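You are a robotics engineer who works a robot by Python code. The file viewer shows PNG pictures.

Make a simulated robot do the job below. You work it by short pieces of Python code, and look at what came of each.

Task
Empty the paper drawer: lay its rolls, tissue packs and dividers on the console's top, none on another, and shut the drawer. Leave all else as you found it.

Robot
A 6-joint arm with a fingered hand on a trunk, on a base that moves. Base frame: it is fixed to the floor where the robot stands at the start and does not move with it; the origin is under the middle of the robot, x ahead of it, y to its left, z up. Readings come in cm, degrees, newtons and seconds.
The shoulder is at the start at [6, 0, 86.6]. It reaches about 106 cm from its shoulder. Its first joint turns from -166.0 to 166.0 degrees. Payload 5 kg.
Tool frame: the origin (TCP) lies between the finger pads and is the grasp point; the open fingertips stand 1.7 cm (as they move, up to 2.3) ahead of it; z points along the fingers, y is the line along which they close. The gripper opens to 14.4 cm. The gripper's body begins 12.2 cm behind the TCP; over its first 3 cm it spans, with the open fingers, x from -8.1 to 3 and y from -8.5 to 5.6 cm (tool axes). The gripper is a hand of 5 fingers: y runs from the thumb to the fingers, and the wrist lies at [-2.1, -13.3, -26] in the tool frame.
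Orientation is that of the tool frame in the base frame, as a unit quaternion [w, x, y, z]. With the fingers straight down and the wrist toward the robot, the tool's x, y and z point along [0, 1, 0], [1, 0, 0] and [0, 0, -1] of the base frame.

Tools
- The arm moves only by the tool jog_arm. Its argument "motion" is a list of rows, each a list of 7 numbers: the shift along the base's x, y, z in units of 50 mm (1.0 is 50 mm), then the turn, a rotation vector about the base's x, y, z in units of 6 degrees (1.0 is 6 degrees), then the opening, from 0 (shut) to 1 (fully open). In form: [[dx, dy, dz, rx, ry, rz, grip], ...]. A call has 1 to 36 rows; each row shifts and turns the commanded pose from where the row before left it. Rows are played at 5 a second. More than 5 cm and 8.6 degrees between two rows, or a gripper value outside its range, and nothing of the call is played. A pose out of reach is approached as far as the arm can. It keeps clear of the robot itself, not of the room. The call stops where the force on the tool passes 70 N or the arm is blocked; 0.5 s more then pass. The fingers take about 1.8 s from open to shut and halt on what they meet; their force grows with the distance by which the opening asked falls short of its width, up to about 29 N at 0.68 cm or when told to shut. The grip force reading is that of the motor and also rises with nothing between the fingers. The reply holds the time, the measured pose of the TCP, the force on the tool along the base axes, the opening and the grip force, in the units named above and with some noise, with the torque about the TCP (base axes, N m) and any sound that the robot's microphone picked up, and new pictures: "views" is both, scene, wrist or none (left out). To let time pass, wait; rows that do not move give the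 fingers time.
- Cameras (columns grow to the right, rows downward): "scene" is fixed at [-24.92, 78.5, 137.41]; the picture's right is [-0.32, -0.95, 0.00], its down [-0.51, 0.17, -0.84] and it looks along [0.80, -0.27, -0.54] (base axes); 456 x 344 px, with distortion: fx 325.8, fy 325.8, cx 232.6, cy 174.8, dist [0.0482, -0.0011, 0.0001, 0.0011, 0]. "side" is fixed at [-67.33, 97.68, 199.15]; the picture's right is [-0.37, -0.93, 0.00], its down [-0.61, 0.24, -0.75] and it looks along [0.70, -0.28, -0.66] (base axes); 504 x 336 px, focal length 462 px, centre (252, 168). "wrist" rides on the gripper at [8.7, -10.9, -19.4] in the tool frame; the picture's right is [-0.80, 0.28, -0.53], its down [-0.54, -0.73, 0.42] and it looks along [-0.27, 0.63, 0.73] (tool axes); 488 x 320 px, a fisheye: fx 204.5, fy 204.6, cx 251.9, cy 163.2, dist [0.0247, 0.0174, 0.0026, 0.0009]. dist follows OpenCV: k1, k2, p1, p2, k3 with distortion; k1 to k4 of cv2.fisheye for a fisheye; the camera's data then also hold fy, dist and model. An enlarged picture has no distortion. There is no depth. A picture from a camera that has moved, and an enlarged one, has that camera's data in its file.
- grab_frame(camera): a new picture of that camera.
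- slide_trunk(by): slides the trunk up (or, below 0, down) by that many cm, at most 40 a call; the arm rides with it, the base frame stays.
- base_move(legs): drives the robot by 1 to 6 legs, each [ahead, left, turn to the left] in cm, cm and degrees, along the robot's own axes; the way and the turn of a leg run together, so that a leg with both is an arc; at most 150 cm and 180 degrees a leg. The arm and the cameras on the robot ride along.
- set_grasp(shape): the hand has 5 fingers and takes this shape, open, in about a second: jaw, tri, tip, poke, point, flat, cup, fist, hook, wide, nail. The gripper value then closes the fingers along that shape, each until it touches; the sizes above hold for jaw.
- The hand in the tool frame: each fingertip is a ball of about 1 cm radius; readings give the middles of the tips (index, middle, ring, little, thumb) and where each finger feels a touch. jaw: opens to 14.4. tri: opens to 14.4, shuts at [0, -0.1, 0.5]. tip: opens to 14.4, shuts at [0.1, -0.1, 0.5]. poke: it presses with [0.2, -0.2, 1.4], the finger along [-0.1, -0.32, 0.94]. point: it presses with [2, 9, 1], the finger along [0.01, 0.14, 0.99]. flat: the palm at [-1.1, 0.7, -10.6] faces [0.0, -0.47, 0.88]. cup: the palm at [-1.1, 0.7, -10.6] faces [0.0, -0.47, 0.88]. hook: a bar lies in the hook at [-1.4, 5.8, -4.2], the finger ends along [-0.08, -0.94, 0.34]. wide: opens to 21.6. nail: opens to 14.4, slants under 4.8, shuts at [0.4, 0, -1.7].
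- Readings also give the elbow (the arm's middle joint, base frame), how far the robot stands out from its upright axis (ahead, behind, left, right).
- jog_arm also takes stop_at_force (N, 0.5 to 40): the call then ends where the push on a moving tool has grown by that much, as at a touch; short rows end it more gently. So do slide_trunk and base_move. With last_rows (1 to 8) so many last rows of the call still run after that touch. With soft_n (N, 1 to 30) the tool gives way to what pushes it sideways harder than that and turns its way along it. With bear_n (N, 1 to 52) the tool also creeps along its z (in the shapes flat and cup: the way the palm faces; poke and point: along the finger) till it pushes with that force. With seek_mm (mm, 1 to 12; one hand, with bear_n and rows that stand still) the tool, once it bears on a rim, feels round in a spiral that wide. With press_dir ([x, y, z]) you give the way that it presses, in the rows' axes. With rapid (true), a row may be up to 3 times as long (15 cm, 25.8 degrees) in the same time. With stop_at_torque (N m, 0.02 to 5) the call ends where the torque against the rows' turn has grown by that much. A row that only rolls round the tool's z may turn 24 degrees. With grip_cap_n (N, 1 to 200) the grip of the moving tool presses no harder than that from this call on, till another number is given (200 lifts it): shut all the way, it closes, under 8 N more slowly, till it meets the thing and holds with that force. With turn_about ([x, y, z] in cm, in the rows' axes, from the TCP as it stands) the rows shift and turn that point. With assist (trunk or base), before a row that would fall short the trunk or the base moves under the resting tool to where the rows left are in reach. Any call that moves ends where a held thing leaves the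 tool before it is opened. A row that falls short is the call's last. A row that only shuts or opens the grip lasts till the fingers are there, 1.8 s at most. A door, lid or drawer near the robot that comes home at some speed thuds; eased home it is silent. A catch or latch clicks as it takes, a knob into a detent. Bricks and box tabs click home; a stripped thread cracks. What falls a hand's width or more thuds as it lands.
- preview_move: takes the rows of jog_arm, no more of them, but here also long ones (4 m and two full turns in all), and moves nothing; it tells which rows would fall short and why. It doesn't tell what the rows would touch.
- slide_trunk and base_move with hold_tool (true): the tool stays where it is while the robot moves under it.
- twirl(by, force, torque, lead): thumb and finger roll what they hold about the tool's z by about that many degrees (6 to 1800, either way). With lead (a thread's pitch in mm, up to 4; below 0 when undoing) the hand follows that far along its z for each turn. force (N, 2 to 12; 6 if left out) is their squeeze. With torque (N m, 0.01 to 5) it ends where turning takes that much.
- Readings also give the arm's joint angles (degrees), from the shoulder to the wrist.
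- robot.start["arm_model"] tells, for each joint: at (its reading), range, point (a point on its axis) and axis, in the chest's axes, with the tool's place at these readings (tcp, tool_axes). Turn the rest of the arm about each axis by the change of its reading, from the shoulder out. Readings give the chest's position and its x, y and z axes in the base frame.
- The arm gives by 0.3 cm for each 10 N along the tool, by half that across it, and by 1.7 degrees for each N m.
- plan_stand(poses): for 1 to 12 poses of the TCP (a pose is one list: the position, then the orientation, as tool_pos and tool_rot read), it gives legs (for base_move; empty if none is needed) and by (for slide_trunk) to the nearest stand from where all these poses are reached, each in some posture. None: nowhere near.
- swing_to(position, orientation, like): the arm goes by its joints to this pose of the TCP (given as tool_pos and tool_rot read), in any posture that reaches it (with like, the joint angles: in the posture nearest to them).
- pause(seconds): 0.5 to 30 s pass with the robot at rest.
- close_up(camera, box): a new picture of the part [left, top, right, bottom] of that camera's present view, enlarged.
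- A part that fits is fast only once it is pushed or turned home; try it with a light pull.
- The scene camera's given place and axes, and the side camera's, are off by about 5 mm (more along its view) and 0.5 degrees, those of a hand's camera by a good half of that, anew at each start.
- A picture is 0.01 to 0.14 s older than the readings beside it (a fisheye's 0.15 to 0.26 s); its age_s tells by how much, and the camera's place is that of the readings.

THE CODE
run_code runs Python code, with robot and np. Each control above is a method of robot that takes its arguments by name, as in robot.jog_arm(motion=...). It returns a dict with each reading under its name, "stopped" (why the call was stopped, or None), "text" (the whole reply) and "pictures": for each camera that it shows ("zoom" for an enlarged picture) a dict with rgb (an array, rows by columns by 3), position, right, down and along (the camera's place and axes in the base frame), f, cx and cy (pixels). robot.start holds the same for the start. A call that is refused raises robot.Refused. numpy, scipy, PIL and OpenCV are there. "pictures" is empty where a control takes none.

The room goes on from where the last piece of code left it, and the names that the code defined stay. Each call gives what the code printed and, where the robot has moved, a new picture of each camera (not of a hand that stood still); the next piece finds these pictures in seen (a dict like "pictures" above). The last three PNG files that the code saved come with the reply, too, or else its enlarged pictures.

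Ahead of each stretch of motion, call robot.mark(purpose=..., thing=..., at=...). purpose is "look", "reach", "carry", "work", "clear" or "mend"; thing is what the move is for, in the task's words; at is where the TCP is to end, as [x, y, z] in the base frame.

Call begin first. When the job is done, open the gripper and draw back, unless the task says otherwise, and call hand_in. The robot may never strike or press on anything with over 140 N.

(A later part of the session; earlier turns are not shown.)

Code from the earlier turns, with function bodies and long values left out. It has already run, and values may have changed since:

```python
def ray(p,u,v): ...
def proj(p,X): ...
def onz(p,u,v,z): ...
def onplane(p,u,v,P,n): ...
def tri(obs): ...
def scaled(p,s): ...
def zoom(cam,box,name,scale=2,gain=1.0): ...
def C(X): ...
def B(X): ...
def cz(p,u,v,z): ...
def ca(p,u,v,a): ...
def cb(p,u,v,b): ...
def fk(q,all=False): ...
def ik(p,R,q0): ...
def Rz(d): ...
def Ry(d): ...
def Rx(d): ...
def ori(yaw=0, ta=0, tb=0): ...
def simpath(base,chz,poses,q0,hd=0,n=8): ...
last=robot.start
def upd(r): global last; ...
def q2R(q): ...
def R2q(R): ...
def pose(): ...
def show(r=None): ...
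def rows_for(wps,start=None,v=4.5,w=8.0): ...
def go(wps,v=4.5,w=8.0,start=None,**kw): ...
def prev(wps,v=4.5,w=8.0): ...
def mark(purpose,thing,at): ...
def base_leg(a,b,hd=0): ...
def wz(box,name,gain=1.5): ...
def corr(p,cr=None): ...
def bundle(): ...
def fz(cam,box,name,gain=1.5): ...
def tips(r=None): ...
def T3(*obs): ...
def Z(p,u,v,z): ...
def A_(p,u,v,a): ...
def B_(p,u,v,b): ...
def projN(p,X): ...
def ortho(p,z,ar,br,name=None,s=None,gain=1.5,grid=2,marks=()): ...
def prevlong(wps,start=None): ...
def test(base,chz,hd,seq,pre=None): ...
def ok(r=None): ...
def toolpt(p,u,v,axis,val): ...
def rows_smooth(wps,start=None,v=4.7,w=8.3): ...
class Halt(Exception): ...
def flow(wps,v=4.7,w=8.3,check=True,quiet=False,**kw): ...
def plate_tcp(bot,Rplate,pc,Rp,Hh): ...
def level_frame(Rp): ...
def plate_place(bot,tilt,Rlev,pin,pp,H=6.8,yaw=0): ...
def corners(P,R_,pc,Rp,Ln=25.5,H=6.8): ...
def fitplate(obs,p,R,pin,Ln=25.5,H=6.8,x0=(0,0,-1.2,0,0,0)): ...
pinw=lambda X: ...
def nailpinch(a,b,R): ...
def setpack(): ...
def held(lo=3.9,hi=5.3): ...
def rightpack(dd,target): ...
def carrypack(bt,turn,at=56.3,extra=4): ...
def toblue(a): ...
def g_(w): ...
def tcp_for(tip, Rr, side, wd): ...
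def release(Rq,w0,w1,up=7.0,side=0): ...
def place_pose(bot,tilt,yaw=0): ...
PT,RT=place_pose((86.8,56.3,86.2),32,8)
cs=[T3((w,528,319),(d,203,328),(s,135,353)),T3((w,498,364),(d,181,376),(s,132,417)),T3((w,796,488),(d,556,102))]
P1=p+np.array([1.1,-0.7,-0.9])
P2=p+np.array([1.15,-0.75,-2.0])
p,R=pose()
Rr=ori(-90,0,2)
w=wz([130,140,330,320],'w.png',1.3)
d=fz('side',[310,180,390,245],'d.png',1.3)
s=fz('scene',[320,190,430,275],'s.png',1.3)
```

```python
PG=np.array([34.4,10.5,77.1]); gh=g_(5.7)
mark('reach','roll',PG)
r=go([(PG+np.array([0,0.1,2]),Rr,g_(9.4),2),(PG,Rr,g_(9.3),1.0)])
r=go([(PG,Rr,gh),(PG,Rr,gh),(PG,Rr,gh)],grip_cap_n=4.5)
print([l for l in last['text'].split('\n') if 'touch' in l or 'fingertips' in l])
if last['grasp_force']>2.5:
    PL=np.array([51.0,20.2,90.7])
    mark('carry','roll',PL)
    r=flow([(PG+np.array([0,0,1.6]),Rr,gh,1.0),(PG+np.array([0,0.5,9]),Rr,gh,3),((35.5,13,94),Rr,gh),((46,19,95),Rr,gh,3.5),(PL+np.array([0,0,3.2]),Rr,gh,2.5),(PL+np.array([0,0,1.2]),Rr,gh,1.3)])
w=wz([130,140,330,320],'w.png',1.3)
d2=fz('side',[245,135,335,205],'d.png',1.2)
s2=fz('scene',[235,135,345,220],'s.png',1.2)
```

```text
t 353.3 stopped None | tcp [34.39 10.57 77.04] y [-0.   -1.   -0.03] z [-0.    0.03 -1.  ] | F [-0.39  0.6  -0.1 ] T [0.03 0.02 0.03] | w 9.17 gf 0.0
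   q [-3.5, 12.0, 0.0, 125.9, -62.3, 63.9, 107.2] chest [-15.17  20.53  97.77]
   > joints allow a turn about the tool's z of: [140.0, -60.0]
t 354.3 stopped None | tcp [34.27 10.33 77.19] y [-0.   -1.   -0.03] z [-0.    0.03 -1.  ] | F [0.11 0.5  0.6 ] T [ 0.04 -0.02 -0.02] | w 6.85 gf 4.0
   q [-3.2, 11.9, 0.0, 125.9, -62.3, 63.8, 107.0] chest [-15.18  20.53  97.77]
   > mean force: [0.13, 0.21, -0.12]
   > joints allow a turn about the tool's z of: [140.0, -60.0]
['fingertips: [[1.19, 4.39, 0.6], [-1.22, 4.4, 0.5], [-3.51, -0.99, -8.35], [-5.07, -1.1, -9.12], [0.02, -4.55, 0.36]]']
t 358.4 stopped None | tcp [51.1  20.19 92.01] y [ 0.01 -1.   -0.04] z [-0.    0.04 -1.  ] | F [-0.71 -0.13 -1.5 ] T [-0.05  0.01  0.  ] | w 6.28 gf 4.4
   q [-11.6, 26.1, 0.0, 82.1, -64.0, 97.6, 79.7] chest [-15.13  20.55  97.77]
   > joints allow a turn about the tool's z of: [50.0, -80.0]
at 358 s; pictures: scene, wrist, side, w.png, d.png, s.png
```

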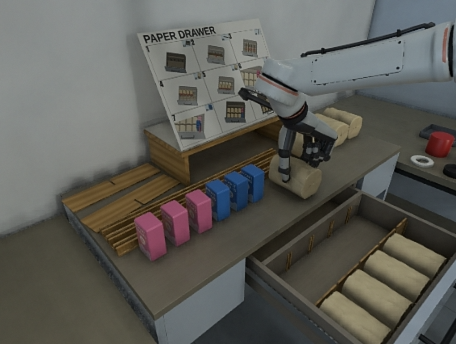

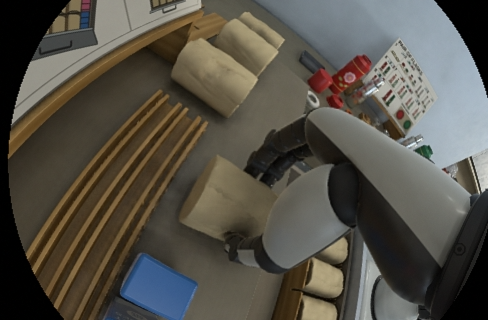

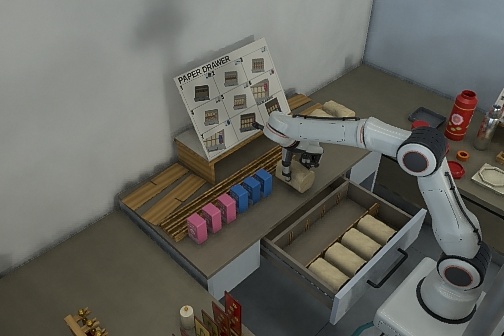

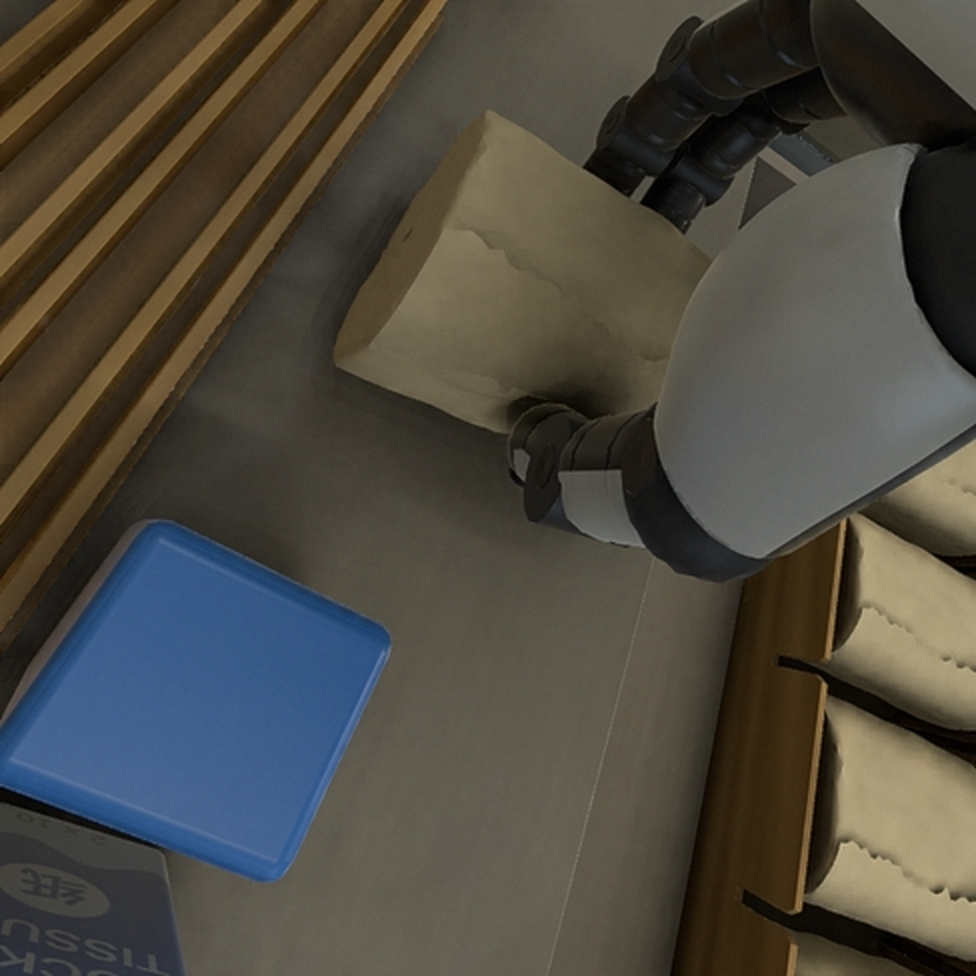

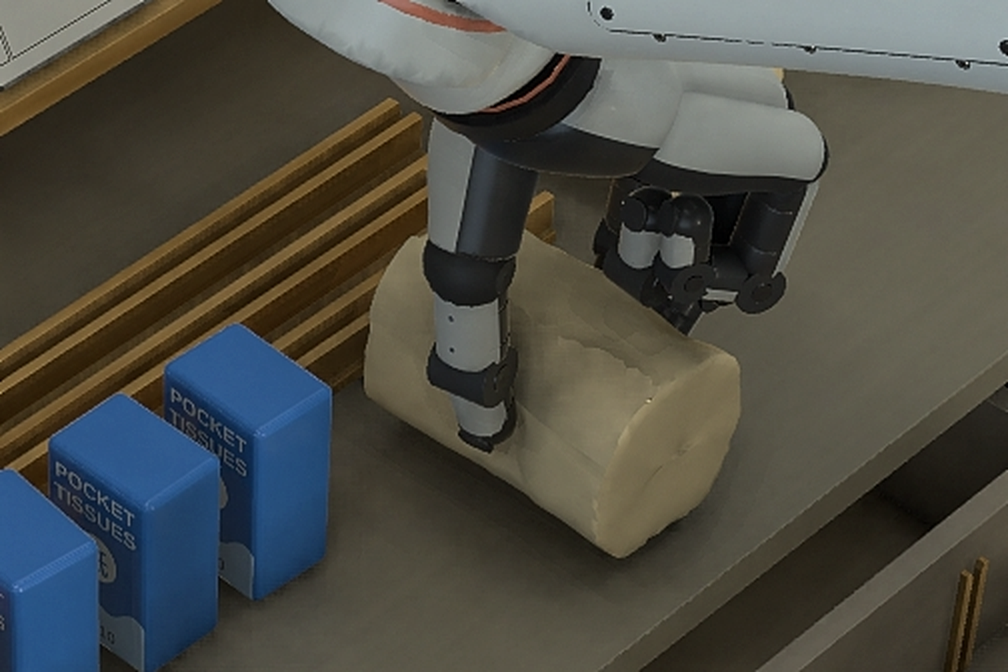

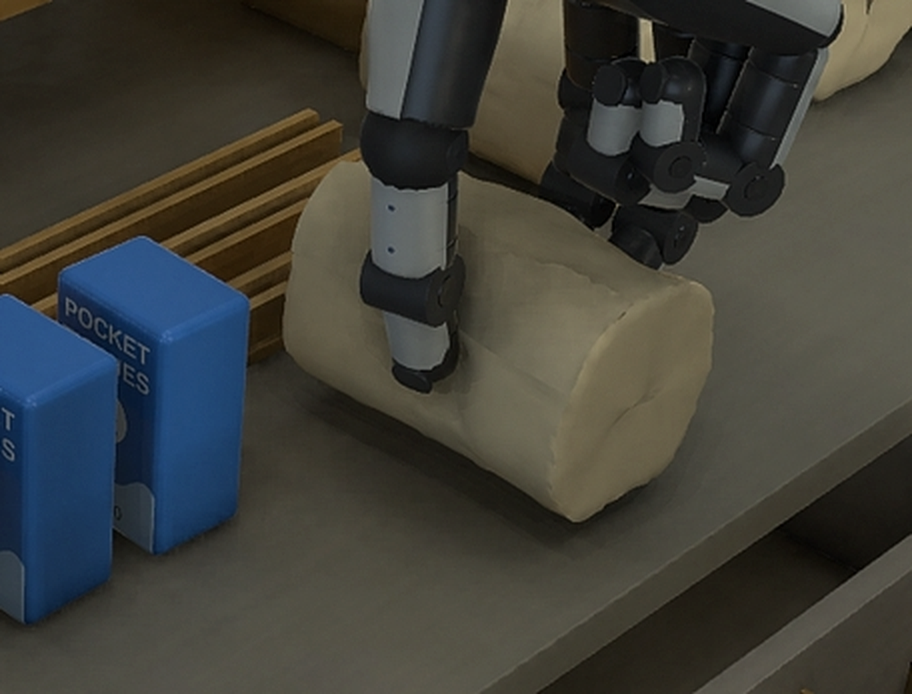

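```python
c,e=T3((s2,648,396),(d2,688,449)); print(c,e)
p,R=pose()
dz=min(max(c[2]-89.75+0.25,0.8),1.6); print(dz)
mark('carry','roll',(51.0,20.2,p[2]-dz))
r=go([((51.0,20.2,p[2]-dz),Rr,gh,0.5)],stop_at_force=3.5)
r=release(Rr,6.3,9.2,up=6.5)
Rr=ori(-90,-15,11)
PG=tcp_for((21.5,15.15,78.15),Rr,-1,8.0); print(PG)
mark('reach','roll',PG)
r=flow([((40,15,97.5),ori(-90,-6,6),g_(8.6)),(PG+np.array([4,0.3,13]),Rr,g_(8.15)),(PG+np.array([1.0,0.1,4.2]),Rr,g_(8.15),3)])
w=wz([130,140,330,320],'w.png',1.3)
d=fz('side',[335,190,425,265],'d.png',1.3)
s2=fz('scene',[235,135,345,220],'s.png',1.2)
for t in tips(): print(np.round(C(t),2))
```

```text
[45.81 19.27 90.05] [0.09, 0.09]
0.8
t 359.4 stopped None | tcp [51.06 19.98 91.04] y [-0.   -1.   -0.04] z [ 0.    0.04 -1.  ] | F [ 0.32 -0.03 -1.1 ] T [0.02 0.01 0.04] | w 6.28 gf 4.8
   q [-11.8, 26.4, 0.0, 83.0, -64.0, 96.6, 81.6] chest [-15.11  20.56  97.77]
   > joints allow a turn about the tool's z of: [60.0, -80.0]
t 362.4 stopped None | tcp [49.08 20.01 97.72] y [-0.   -1.   -0.04] z [-0.    0.04 -1.  ] | F [-0.24  0.21 -1.  ] T [ 0.01 -0.05  0.05] | w 9.08 gf 0.0
   q [-12.0, 21.1, 0.0, 81.3, -67.2, 104.9, 73.8] chest [-15.13  20.55  97.77]
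   > joints allow a turn about the tool's z of: [50.0, -200.0]
[21.63 10.1  77.66]
t 365.4 stopped None | tcp [22.64 10.14 81.78] y [ 0.   -0.98 -0.19] z [-0.26  0.19 -0.95] | F [0.29 0.42 0.1 ] T [-0.01 -0.02 -0.01] | w 8.11 gf 0.1
   q [3.4, -2.0, 0.0, 132.2, -51.6, 76.4, 75.5] chest [-15.21  20.52  97.77]
   > joints allow a turn about the tool's z of: [150.0, -60.0]
[23.78  5.43 79.9 ]
[21.32  5.19 80.49]
[21.28  9.51 90.36]
[19.88  9.44 91.67]
[22.51 15.36 82.46]
at 365 s; pictures: scene, wrist, side, w.png, d.png, s.png
```

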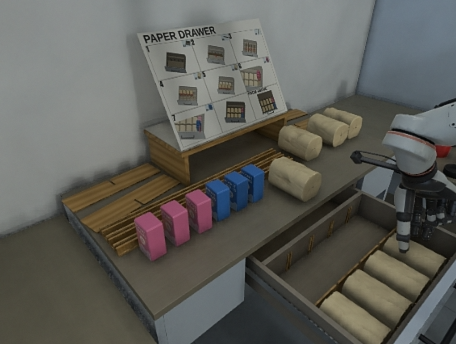

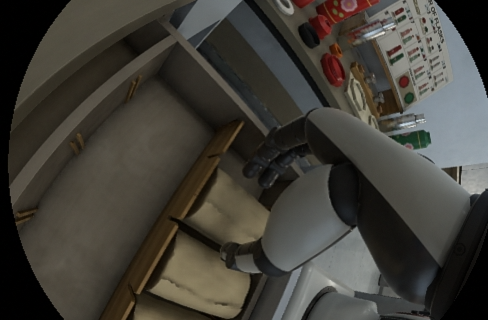

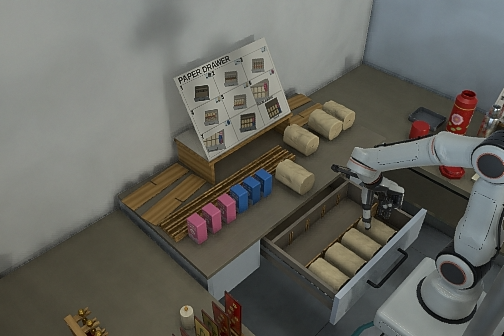

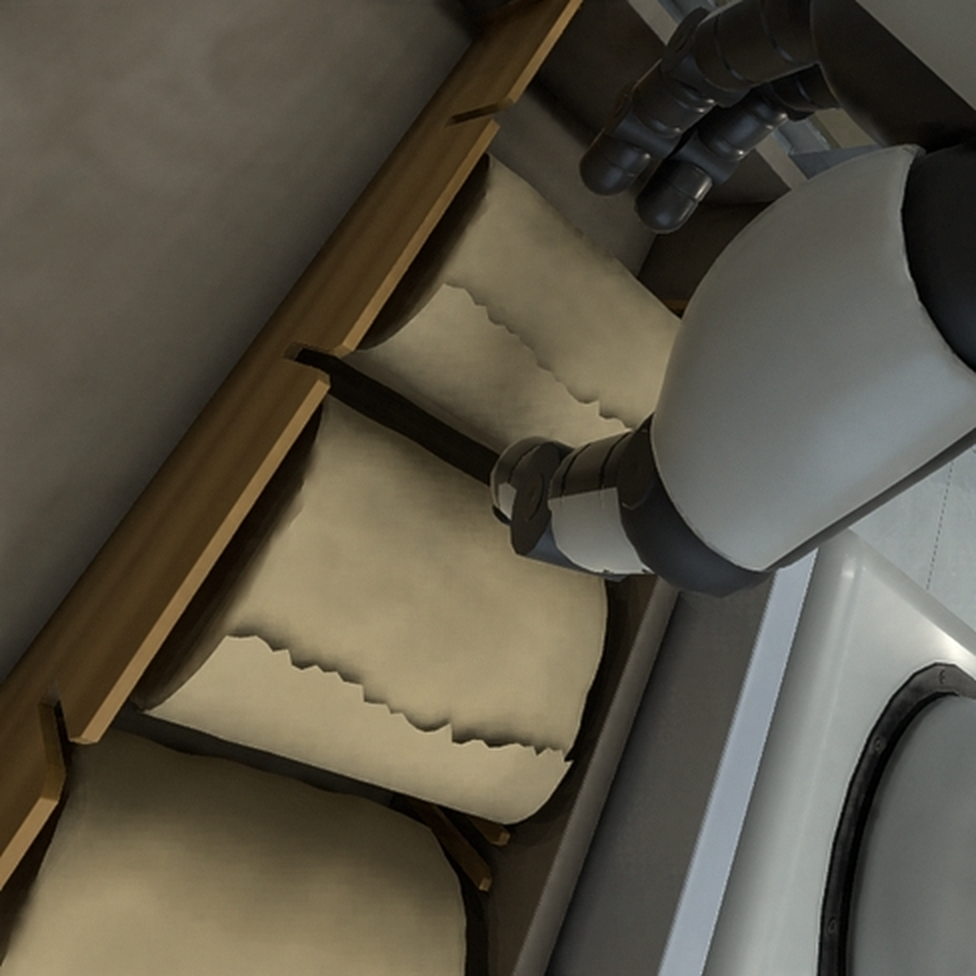

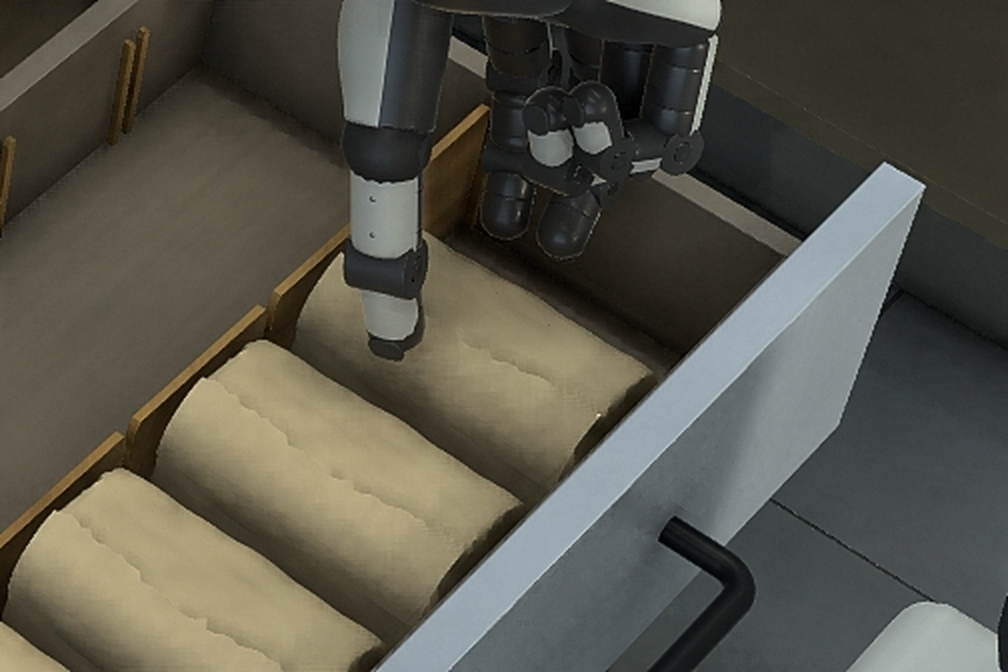

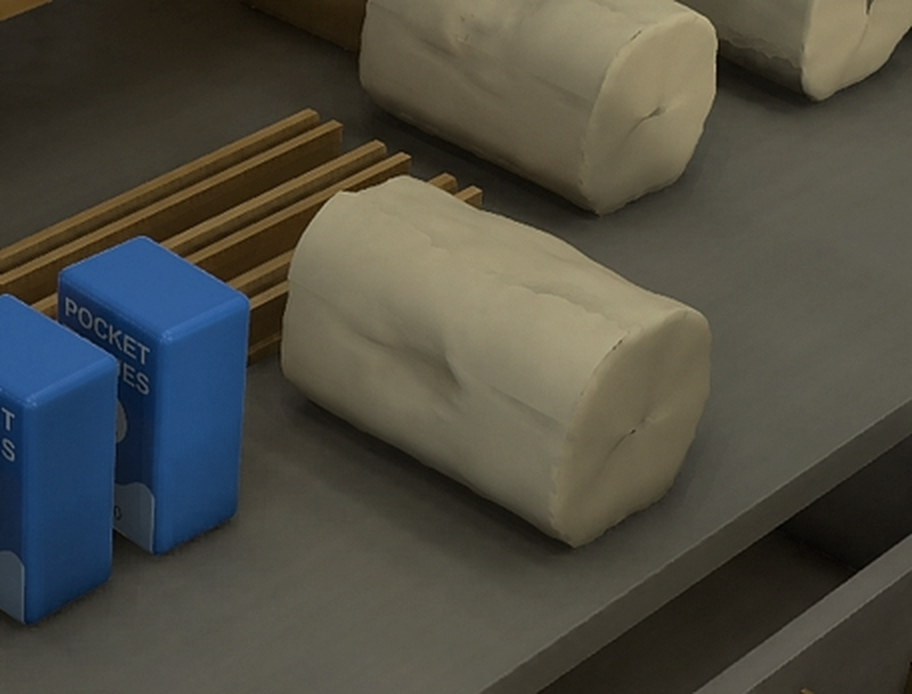

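```python
def pickcarry(PG,Rr,wo,wc,PL,Rq=None,cap=4.5,shift=0.0,zc=95.5):
    global gh
    Rq=Rr if Rq is None else Rq
    gh=g_(wc)
    mark('reach','roll',PG)
    r=go([(PG+np.array([0.3,0,1.6]),Rr,g_(wo),0.9),(PG,Rr,g_(wo),0.5)],stop_at_force=8)
    p,R=pose()
    if abs(p[2]-PG[2])>0.7: raise Halt('did not get down')
    pq=PG-Rr[:,1]*shift
    r=go([(pq,Rr,gh,0.25),(pq,Rr,gh),(pq,Rr,gh)],grip_cap_n=cap)
    print([l for l in last['text'].split('\n') if 'touch' in l or 'fingertips' in l])
    if last['grasp_force']<3.0: raise Halt('weak grip')
    mark('carry','roll',PL)
    db=PL[1]-pq[1]
    r=flow([(pq+np.array([0.1,-0.3,1.6]),Rr,gh,1.0),(pq+np.array([0.4,-0.8,8.5]),Rr,gh,3),((26,pq[1]+0.2*db,zc-1.5),Rr,gh),((40,pq[1]+0.85*db,zc+0.5),Rq,gh),((PL[0]-2.5,PL[1],zc),Rq,gh,3.5),(PL+np.array([0,0,2.6]),Rq,gh,2.2),(PL+np.array([0,0,1.1]),Rq,gh,1.3)])
PL=np.array([51.3,9.7,91.25])
pickcarry(PG,Rr,8.15,5.4,PL)
w=wz([130,140,330,320],'w.png',1.3)
d2=fz('side',[265,125,355,195],'d.png',1.2)
s2=fz('scene',[255,125,365,210],'s.png',1.2)
```

```text
t 367.6 stopped None | tcp [21.42 10.12 77.68] y [ 0.   -0.98 -0.19] z [-0.26  0.19 -0.95] | F [ 0.76 -0.76  1.1 ] T [ 0.08 -0.   -0.03] | w 8.09 gf 0.1
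   q [3.6, 1.2, 0.0, 136.0, -51.0, 68.8, 81.9] chest [-15.21  20.52  97.77]
   > joints allow a turn about the tool's z of: [150.0, -40.0]
t 368.7 stopped None | tcp [21.7  10.03 77.55] y [ 0.   -0.98 -0.19] z [-0.26  0.18 -0.95] | F [ 0.05 -0.13 -0.3 ] T [ 0.01 -0.01  0.02] | w 6.36 gf 4.9
   q [3.4, 1.9, 0.0, 135.4, -51.4, 69.3, 82.0] chest [-15.21  20.52  97.77]
   > mean force: [-0.25, 0.02, 0.35]
   > joints allow a turn about the tool's z of: [150.0, -40.0]
['fingertips: [[1.16, 4.09, 0.5], [-1.18, 4.07, 0.47], [-3.5, -0.95, -8.59], [-5.19, -0.97, -9.42], [0.0, -4.25, 0.4]]']
t 373.0 stopped None | tcp [51.23  9.74 92.33] y [ 0.   -0.98 -0.19] z [-0.26  0.18 -0.95] | F [-0.34 -0.29 -0.9 ] T [-0.04 -0.01  0.03] | w 5.55 gf 4.7
   q [2.1, 36.4, 0.0, 63.9, -63.7, 112.2, 47.0] chest [-15.14  20.42  97.6 ]
   > joints allow a turn about the tool's z of: [20.0, -170.0]
at 373 s; pictures: scene, wrist, side, w.png, d.png, s.png
```

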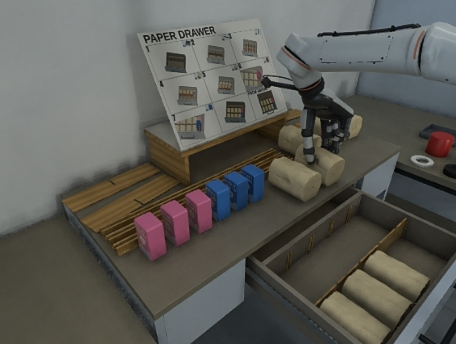

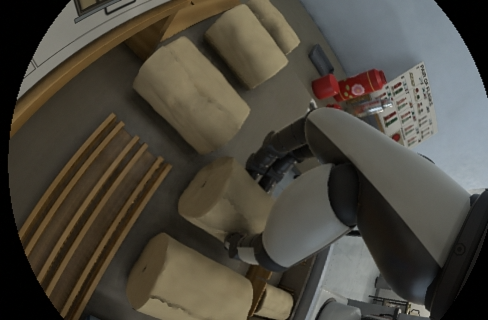

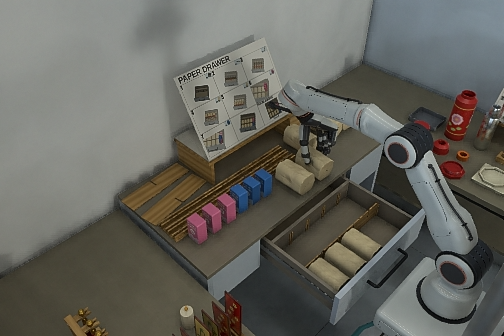

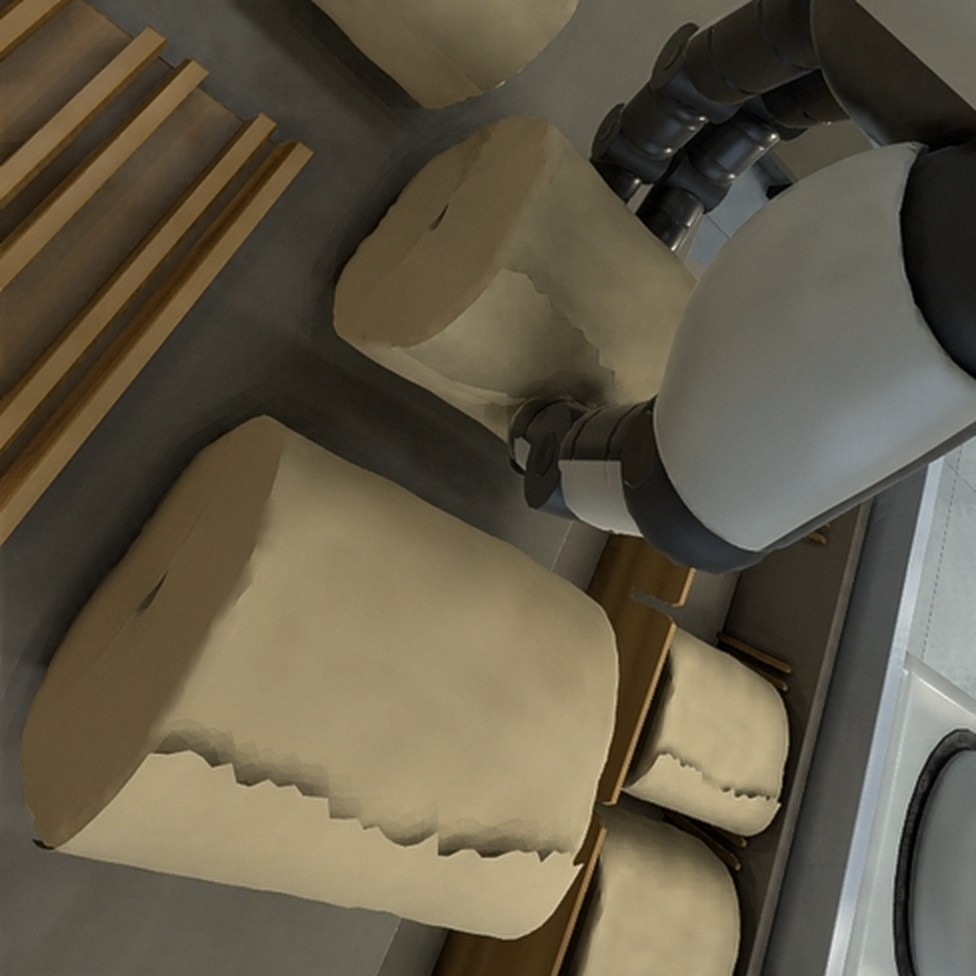

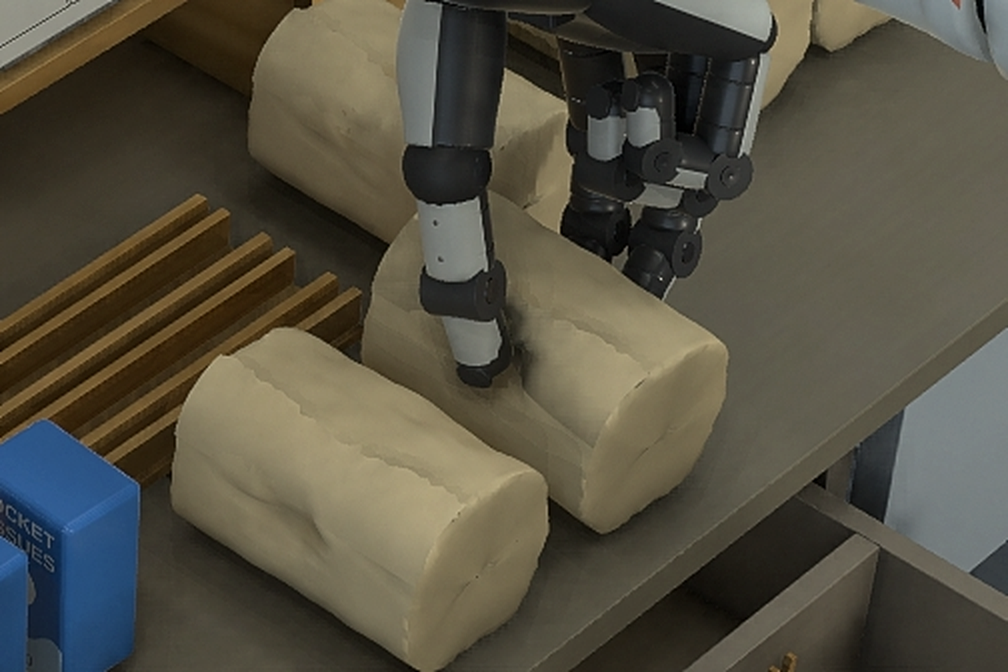

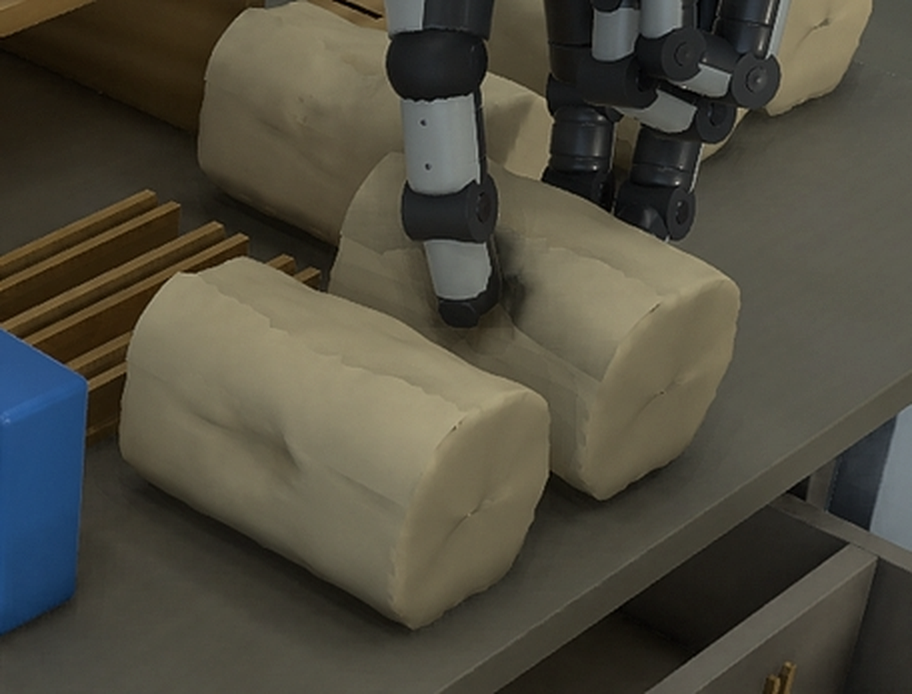

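```python
mark('carry','roll',(51.3,9.7,91.1))
r=go([((51.3,9.7,91.1),Rr,gh,0.5)],stop_at_force=3.5)
r=release(Rr,5.6,8.5,up=6.5)
def approach(PG,Rr,wo,mid):
    mark('reach','roll',PG)
    return flow([(mid,Rr,g_(wo)),(PG+np.array([4,0.2,13]),Rr,g_(wo)),(PG+np.array([1.0,0.1,4.2]),Rr,g_(wo),3)])
Rr=ori(-90,-15,12)
PG=tcp_for((21.4,24.2,78.15),Rr,-1,8.2); print(PG)
r=approach(PG,Rr,8.35,(40,12,97.5))
w=wz([130,140,330,320],'w.png',1.3)
d=fz('side',[315,200,415,290],'d.png',1.3)
s2=fz('scene',[255,125,365,210],'s.png',1.2)
for t in tips(): print(np.round(C(t),2))
```

```text
t 374.1 stopped None | tcp [51.6   9.7  91.26] y [-0.01 -0.98 -0.19] z [-0.26  0.19 -0.95] | F [-0.04  0.67 -0.2 ] T [0.02 0.07 0.03] | w 5.56 gf 4.5
   q [2.3, 36.9, 0.0, 64.8, -62.2, 110.1, 48.9] chest [-15.15  20.42  97.61]
   > joints allow a turn about the tool's z of: [30.0, -170.0]
t 377.7 stopped None | tcp [49.53  8.85 97.62] y [ 0.   -0.98 -0.19] z [-0.26  0.19 -0.95] | F [-0.07 -1.17 -0.7 ] T [0.05 0.03 0.01] | w 8.5 gf 0.0
   q [3.1, 32.1, 0.0, 63.2, -66.6, 117.6, 40.9] chest [-15.15  20.41  97.6 ]
   > joints allow a turn about the tool's z of: [20.0, -170.0]
[21.53 19.06 77.55]
t 380.8 stopped None | tcp [22.31 19.17 81.95] y [ 0.   -0.98 -0.2 ] z [-0.26  0.2  -0.95] | F [-0.07 -0.41  0.5 ] T [ 0.01 -0.    0.01] | w 8.37 gf 0.1
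   q [-10.1, -2.1, 0.0, 131.8, -48.1, 82.3, 82.6] chest [-15.29  20.45  97.61]
   > joints allow a turn about the tool's z of: [150.0, -50.0]
[23.45 14.33 79.99]
[21.05 14.17 80.58]
[20.87 18.44 90.5 ]
[19.71 18.32 91.81]
[22.16 24.38 82.65]
at 381 s; pictures: scene, wrist, side, w.png, d.png, s.png
```

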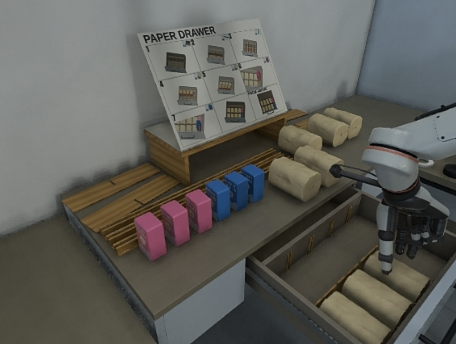

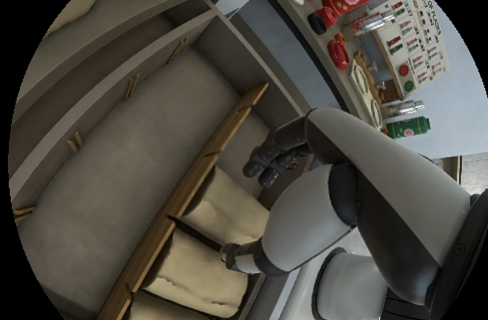

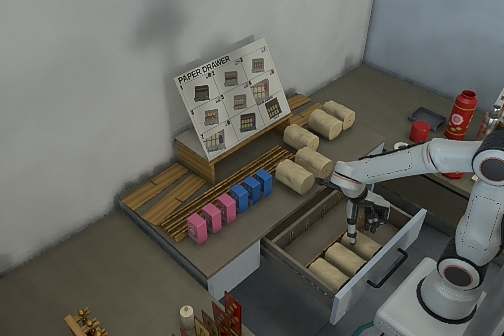

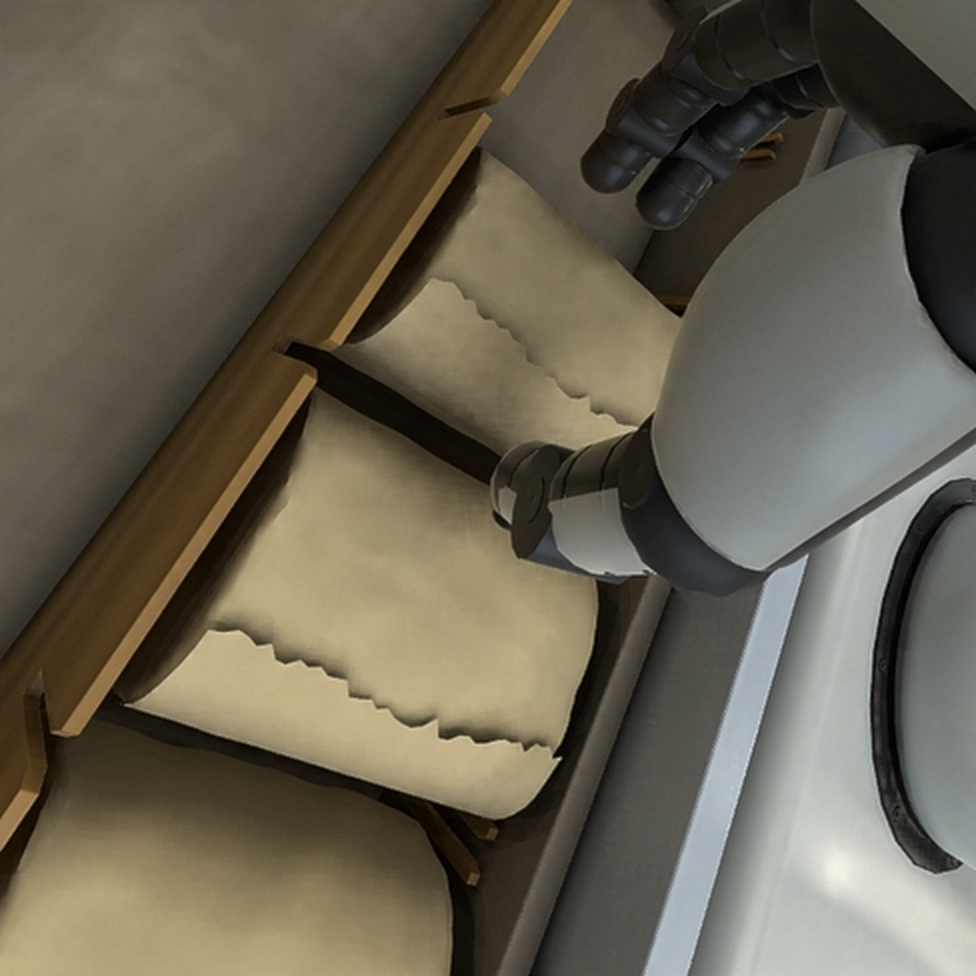

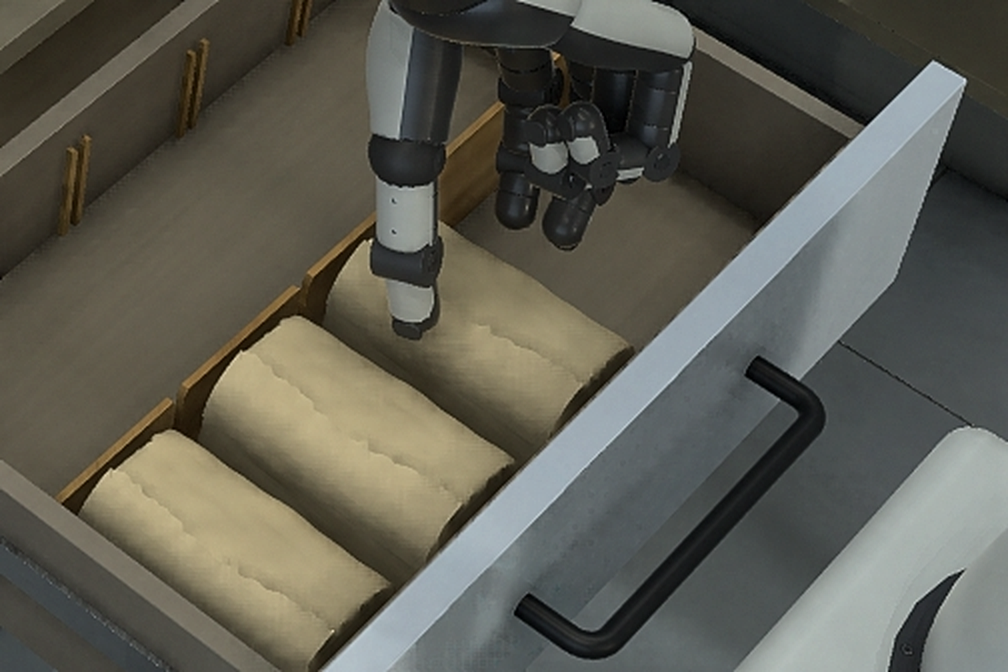

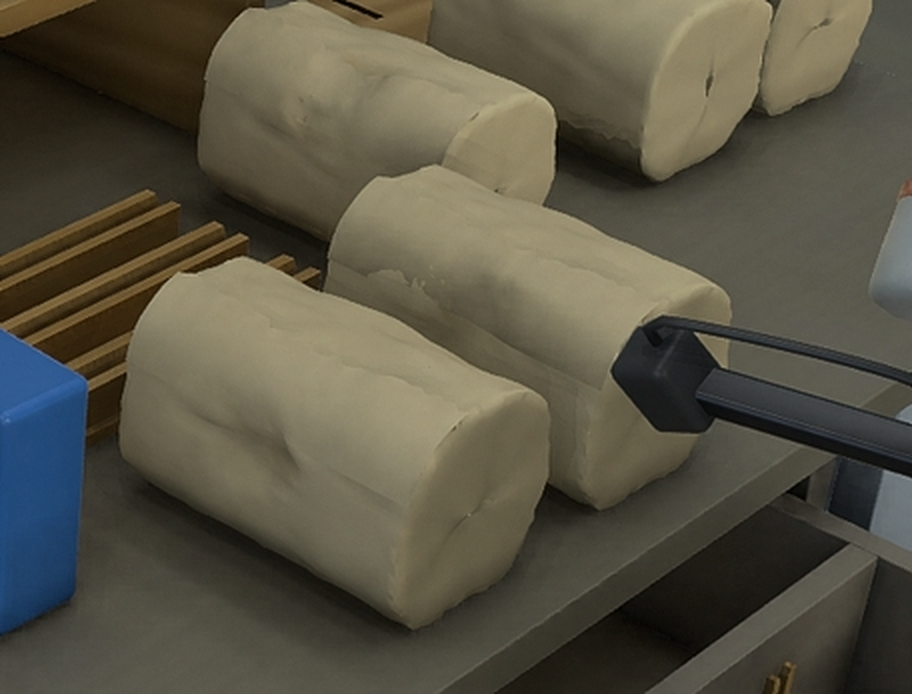

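```python
def pickcarry(PG,Rr,wo,wc,PL,Rq=None,cap=4.5,shift=0.0,zc=95.5):
    global gh
    Rq=Rr if Rq is None else Rq
    gh=g_(wc)
    mark('reach','roll',PG)
    r=go([(PG+np.array([0.3,0,1.6]),Rr,g_(wo),0.9),(PG,Rr,g_(wo),0.5)],stop_at_force=8)
    p,R=pose()
    if abs(p[2]-PG[2])>0.7: raise Halt('did not get down')
    pq=PG-Rr[:,1]*shift
    r=go([(pq,Rr,gh,0.25),(pq,Rr,gh),(pq,Rr,gh)],grip_cap_n=cap)
    print([l for l in last['text'].split('\n') if 'touch' in l or 'fingertips' in l])
    if last['grasp_force']<3.0: raise Halt('weak grip')
    mark('carry','roll',PL)
    db=PL[1]-pq[1]
    r=flow([(pq+np.array([0.1,-0.3,1.6]),Rr,gh,1.0),(pq+np.array([0.4,-0.8,8.5]),Rr,gh,3),((24,pq[1]+0.2*db,zc-1.5),Rr,gh),((35,pq[1]+0.92*db,zc+0.5),Rq,gh),((PL[0]-3.5,PL[1]-0.3,zc),Rq,gh,3.5),(PL+np.array([-0.3,0,2.6]),Rq,gh,2.0),(PL+np.array([0,0,1.1]),Rq,gh,1.2)])
PL=np.array([50.5,-0.2,91.05])
pickcarry(PG,Rr,8.35,5.5,PL)
w=wz([130,140,330,320],'w.png',1.3)
d2=fz('side',[280,115,370,185],'d.png',1.2)
s2=fz('scene',[275,115,385,200],'s.png',1.2)
```

```text
t 383.9 stopped None | tcp [21.7  19.17 77.33] y [ 0.   -0.98 -0.21] z [-0.26  0.2  -0.95] | F [ 0.01 -0.98  1.2 ] T [0.1  0.02 0.  ] | w 8.33 gf 0.1
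   q [-10.1, 2.3, 0.0, 135.0, -46.4, 73.8, 89.1] chest [-15.29  20.45  97.61]
   > joints allow a turn about the tool's z of: [150.0, -30.0]
t 385.2 stopped None | tcp [21.52 19.05 77.65] y [-0.   -0.98 -0.21] z [-0.26  0.2  -0.94] | F [ 0.45  0.79 -0.1 ] T [-0.01  0.01  0.02] | w 6.22 gf 4.3
   q [-9.7, 2.0, 0.0, 134.9, -46.3, 74.3, 88.2] chest [-15.28  20.45  97.61]
   > mean force: [0.03, 0.09, -0.62]
   > joints allow a turn about the tool's z of: [150.0, -30.0]
['fingertips: [[1.17, 3.94, 0.61], [-1.2, 3.89, 0.55], [-3.5, -0.97, -8.54], [-5.2, -1.05, -9.37], [-0.07, -4.53, 0.33]]']
t 390.5 stopped None | tcp [50.5  -0.22 92.08] y [ 0.   -0.98 -0.2 ] z [-0.26  0.2  -0.95] | F [ 0.53  0.97 -1.9 ] T [-0.03  0.01  0.01] | w 5.39 gf 0.3
   q [11.3, 36.9, 0.0, 63.3, -61.2, 106.0, 41.8] chest [-15.1   20.36  97.52]
   > joints allow a turn about the tool's z of: [30.0, -150.0]
at 391 s; pictures: scene, wrist, side, w.png, d.png, s.png
```

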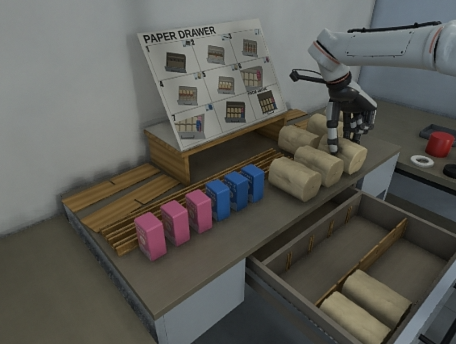

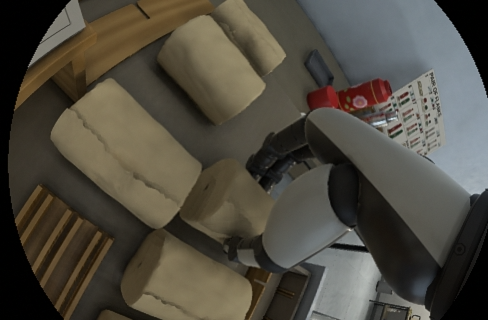

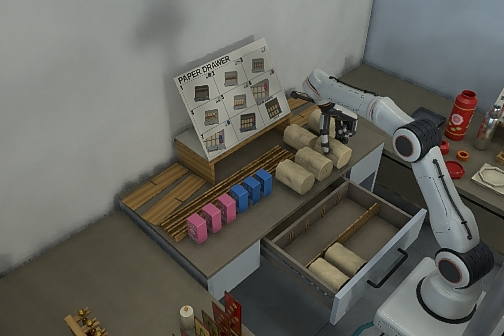

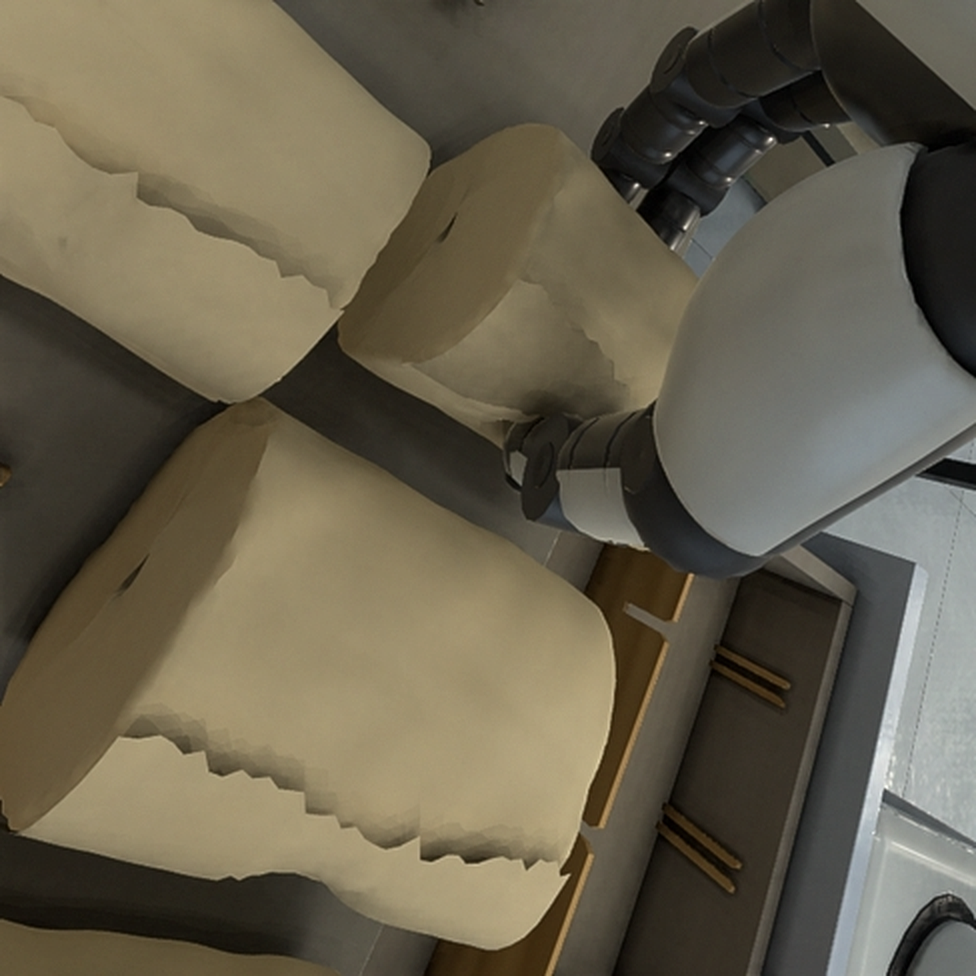

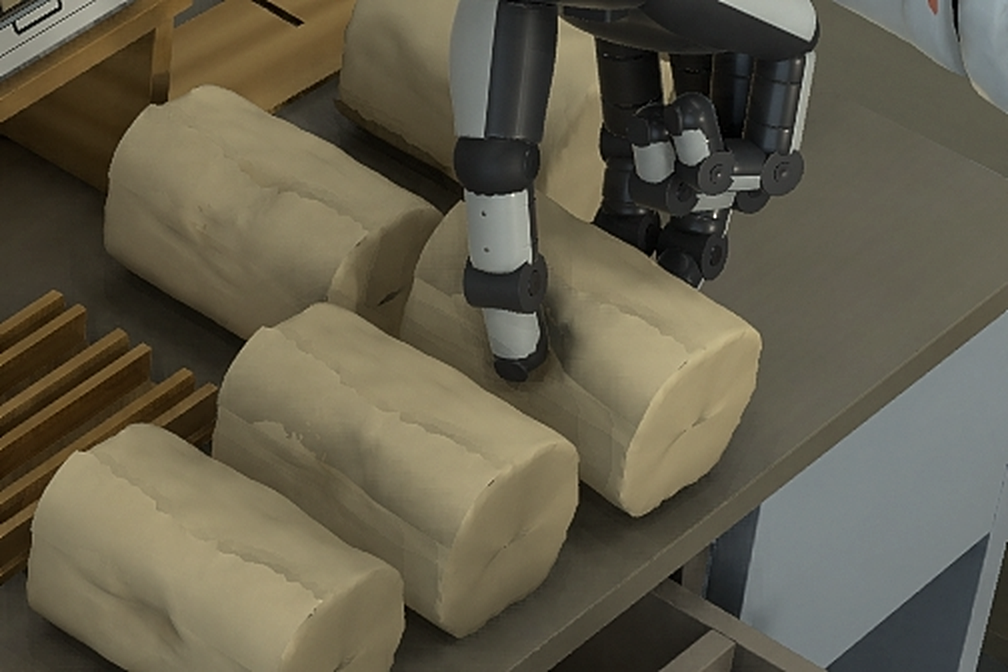

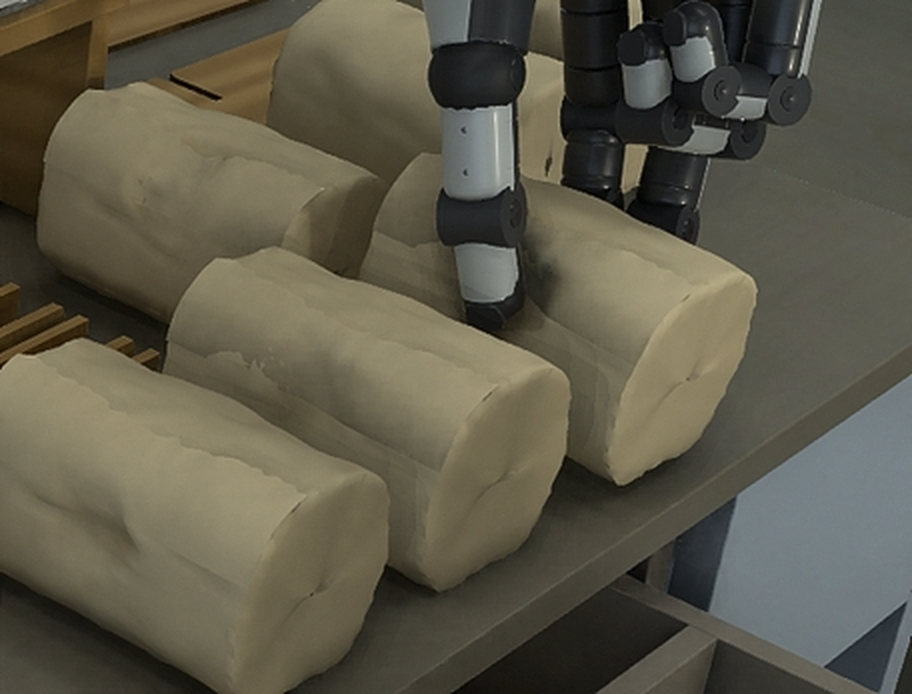

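```python
print(T3((s2,690,379),(d2,697,423)))
mark('carry','roll',(50.4,-0.2,91.0))
r=go([((50.4,-0.2,91.0),Rr,gh,0.5)],stop_at_force=3.5)
r=release(Rr,5.5,8.5,up=6.5)
PG=tcp_for((21.4,33.25,78.15),Rr,-1,8.2); print(PG)
r=approach(PG,Rr,8.35,(39,4,97.8))
w=wz([130,140,330,320],'w.png',1.3)
d=fz('side',[300,210,400,300],'d.png',1.3)
s2=fz('scene',[275,115,385,200],'s.png',1.2)
for t in tips(): print(np.round(C(t),2))
print(prevlong([((50.5,-10.1,95.5),Rr,0)]),prevlong([((50.5,-20.5,95),ori(-90,-12,28),0)]),prevlong([((50.5,-20.5,95),ori(-90,-5,26),0)]))
```

```text
(array([44.15,  0.65, 90.22]), [0.01, 0.01])
t 391.5 stopped None | tcp [50.35 -0.18 90.99] y [ 0.   -0.98 -0.2 ] z [-0.26  0.2  -0.95] | F [ 0.81 -0.13 -0.3 ] T [-0.01  0.    0.02] | w 5.39 gf 0.8
   q [11.4, 36.9, 0.0, 64.7, -60.4, 104.3, 43.3] chest [-15.1   20.36  97.52]
   > joints allow a turn about the tool's z of: [30.0, -160.0]
t 394.6 stopped None | tcp [48.35 -1.48 97.56] y [-0.   -0.98 -0.21] z [-0.26  0.2  -0.94] | F [-0.81  0.13 -0.3 ] T [0. 0. 0.] | w 8.3 gf 0.0
   q [12.8, 33.0, 0.0, 61.9, -64.1, 112.1, 35.0] chest [-15.11  20.35  97.52]
   > joints allow a turn about the tool's z of: [20.0, -150.0]
[21.53 28.11 77.55]
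t 399.0 stopped None | tcp [22.59 28.31 81.69] y [-0.   -0.98 -0.21] z [-0.26  0.2  -0.94] | F [1.12 0.07 0.7 ] T [ 0.    0.01 -0.02] | w 8.29 gf 0.0
   q [-22.9, 2.6, 0.0, 126.9, -44.5, 87.4, 90.1] chest [-15.18  20.53  97.57]
   > joints allow a turn about the tool's z of: [140.0, -60.0]
[23.68 23.37 79.77]
[21.31 23.3  80.37]
[21.22 27.49 90.14]
[20.03 27.41 91.54]
[22.46 33.58 82.45]
(2, 'every row is in reach') (2, 'would fall short: row 2 (row 2: the arm is stretched; short by 3.1 cm and 1.0 degrees; the last pose is in reach with the trunk moved by 10.0 cm; with assist the robot looks for a place from which the rows are in reach)') (2, 'every row is in reach')
at 399 s; pictures: scene, wrist, side, w.png, d.png, s.png
```

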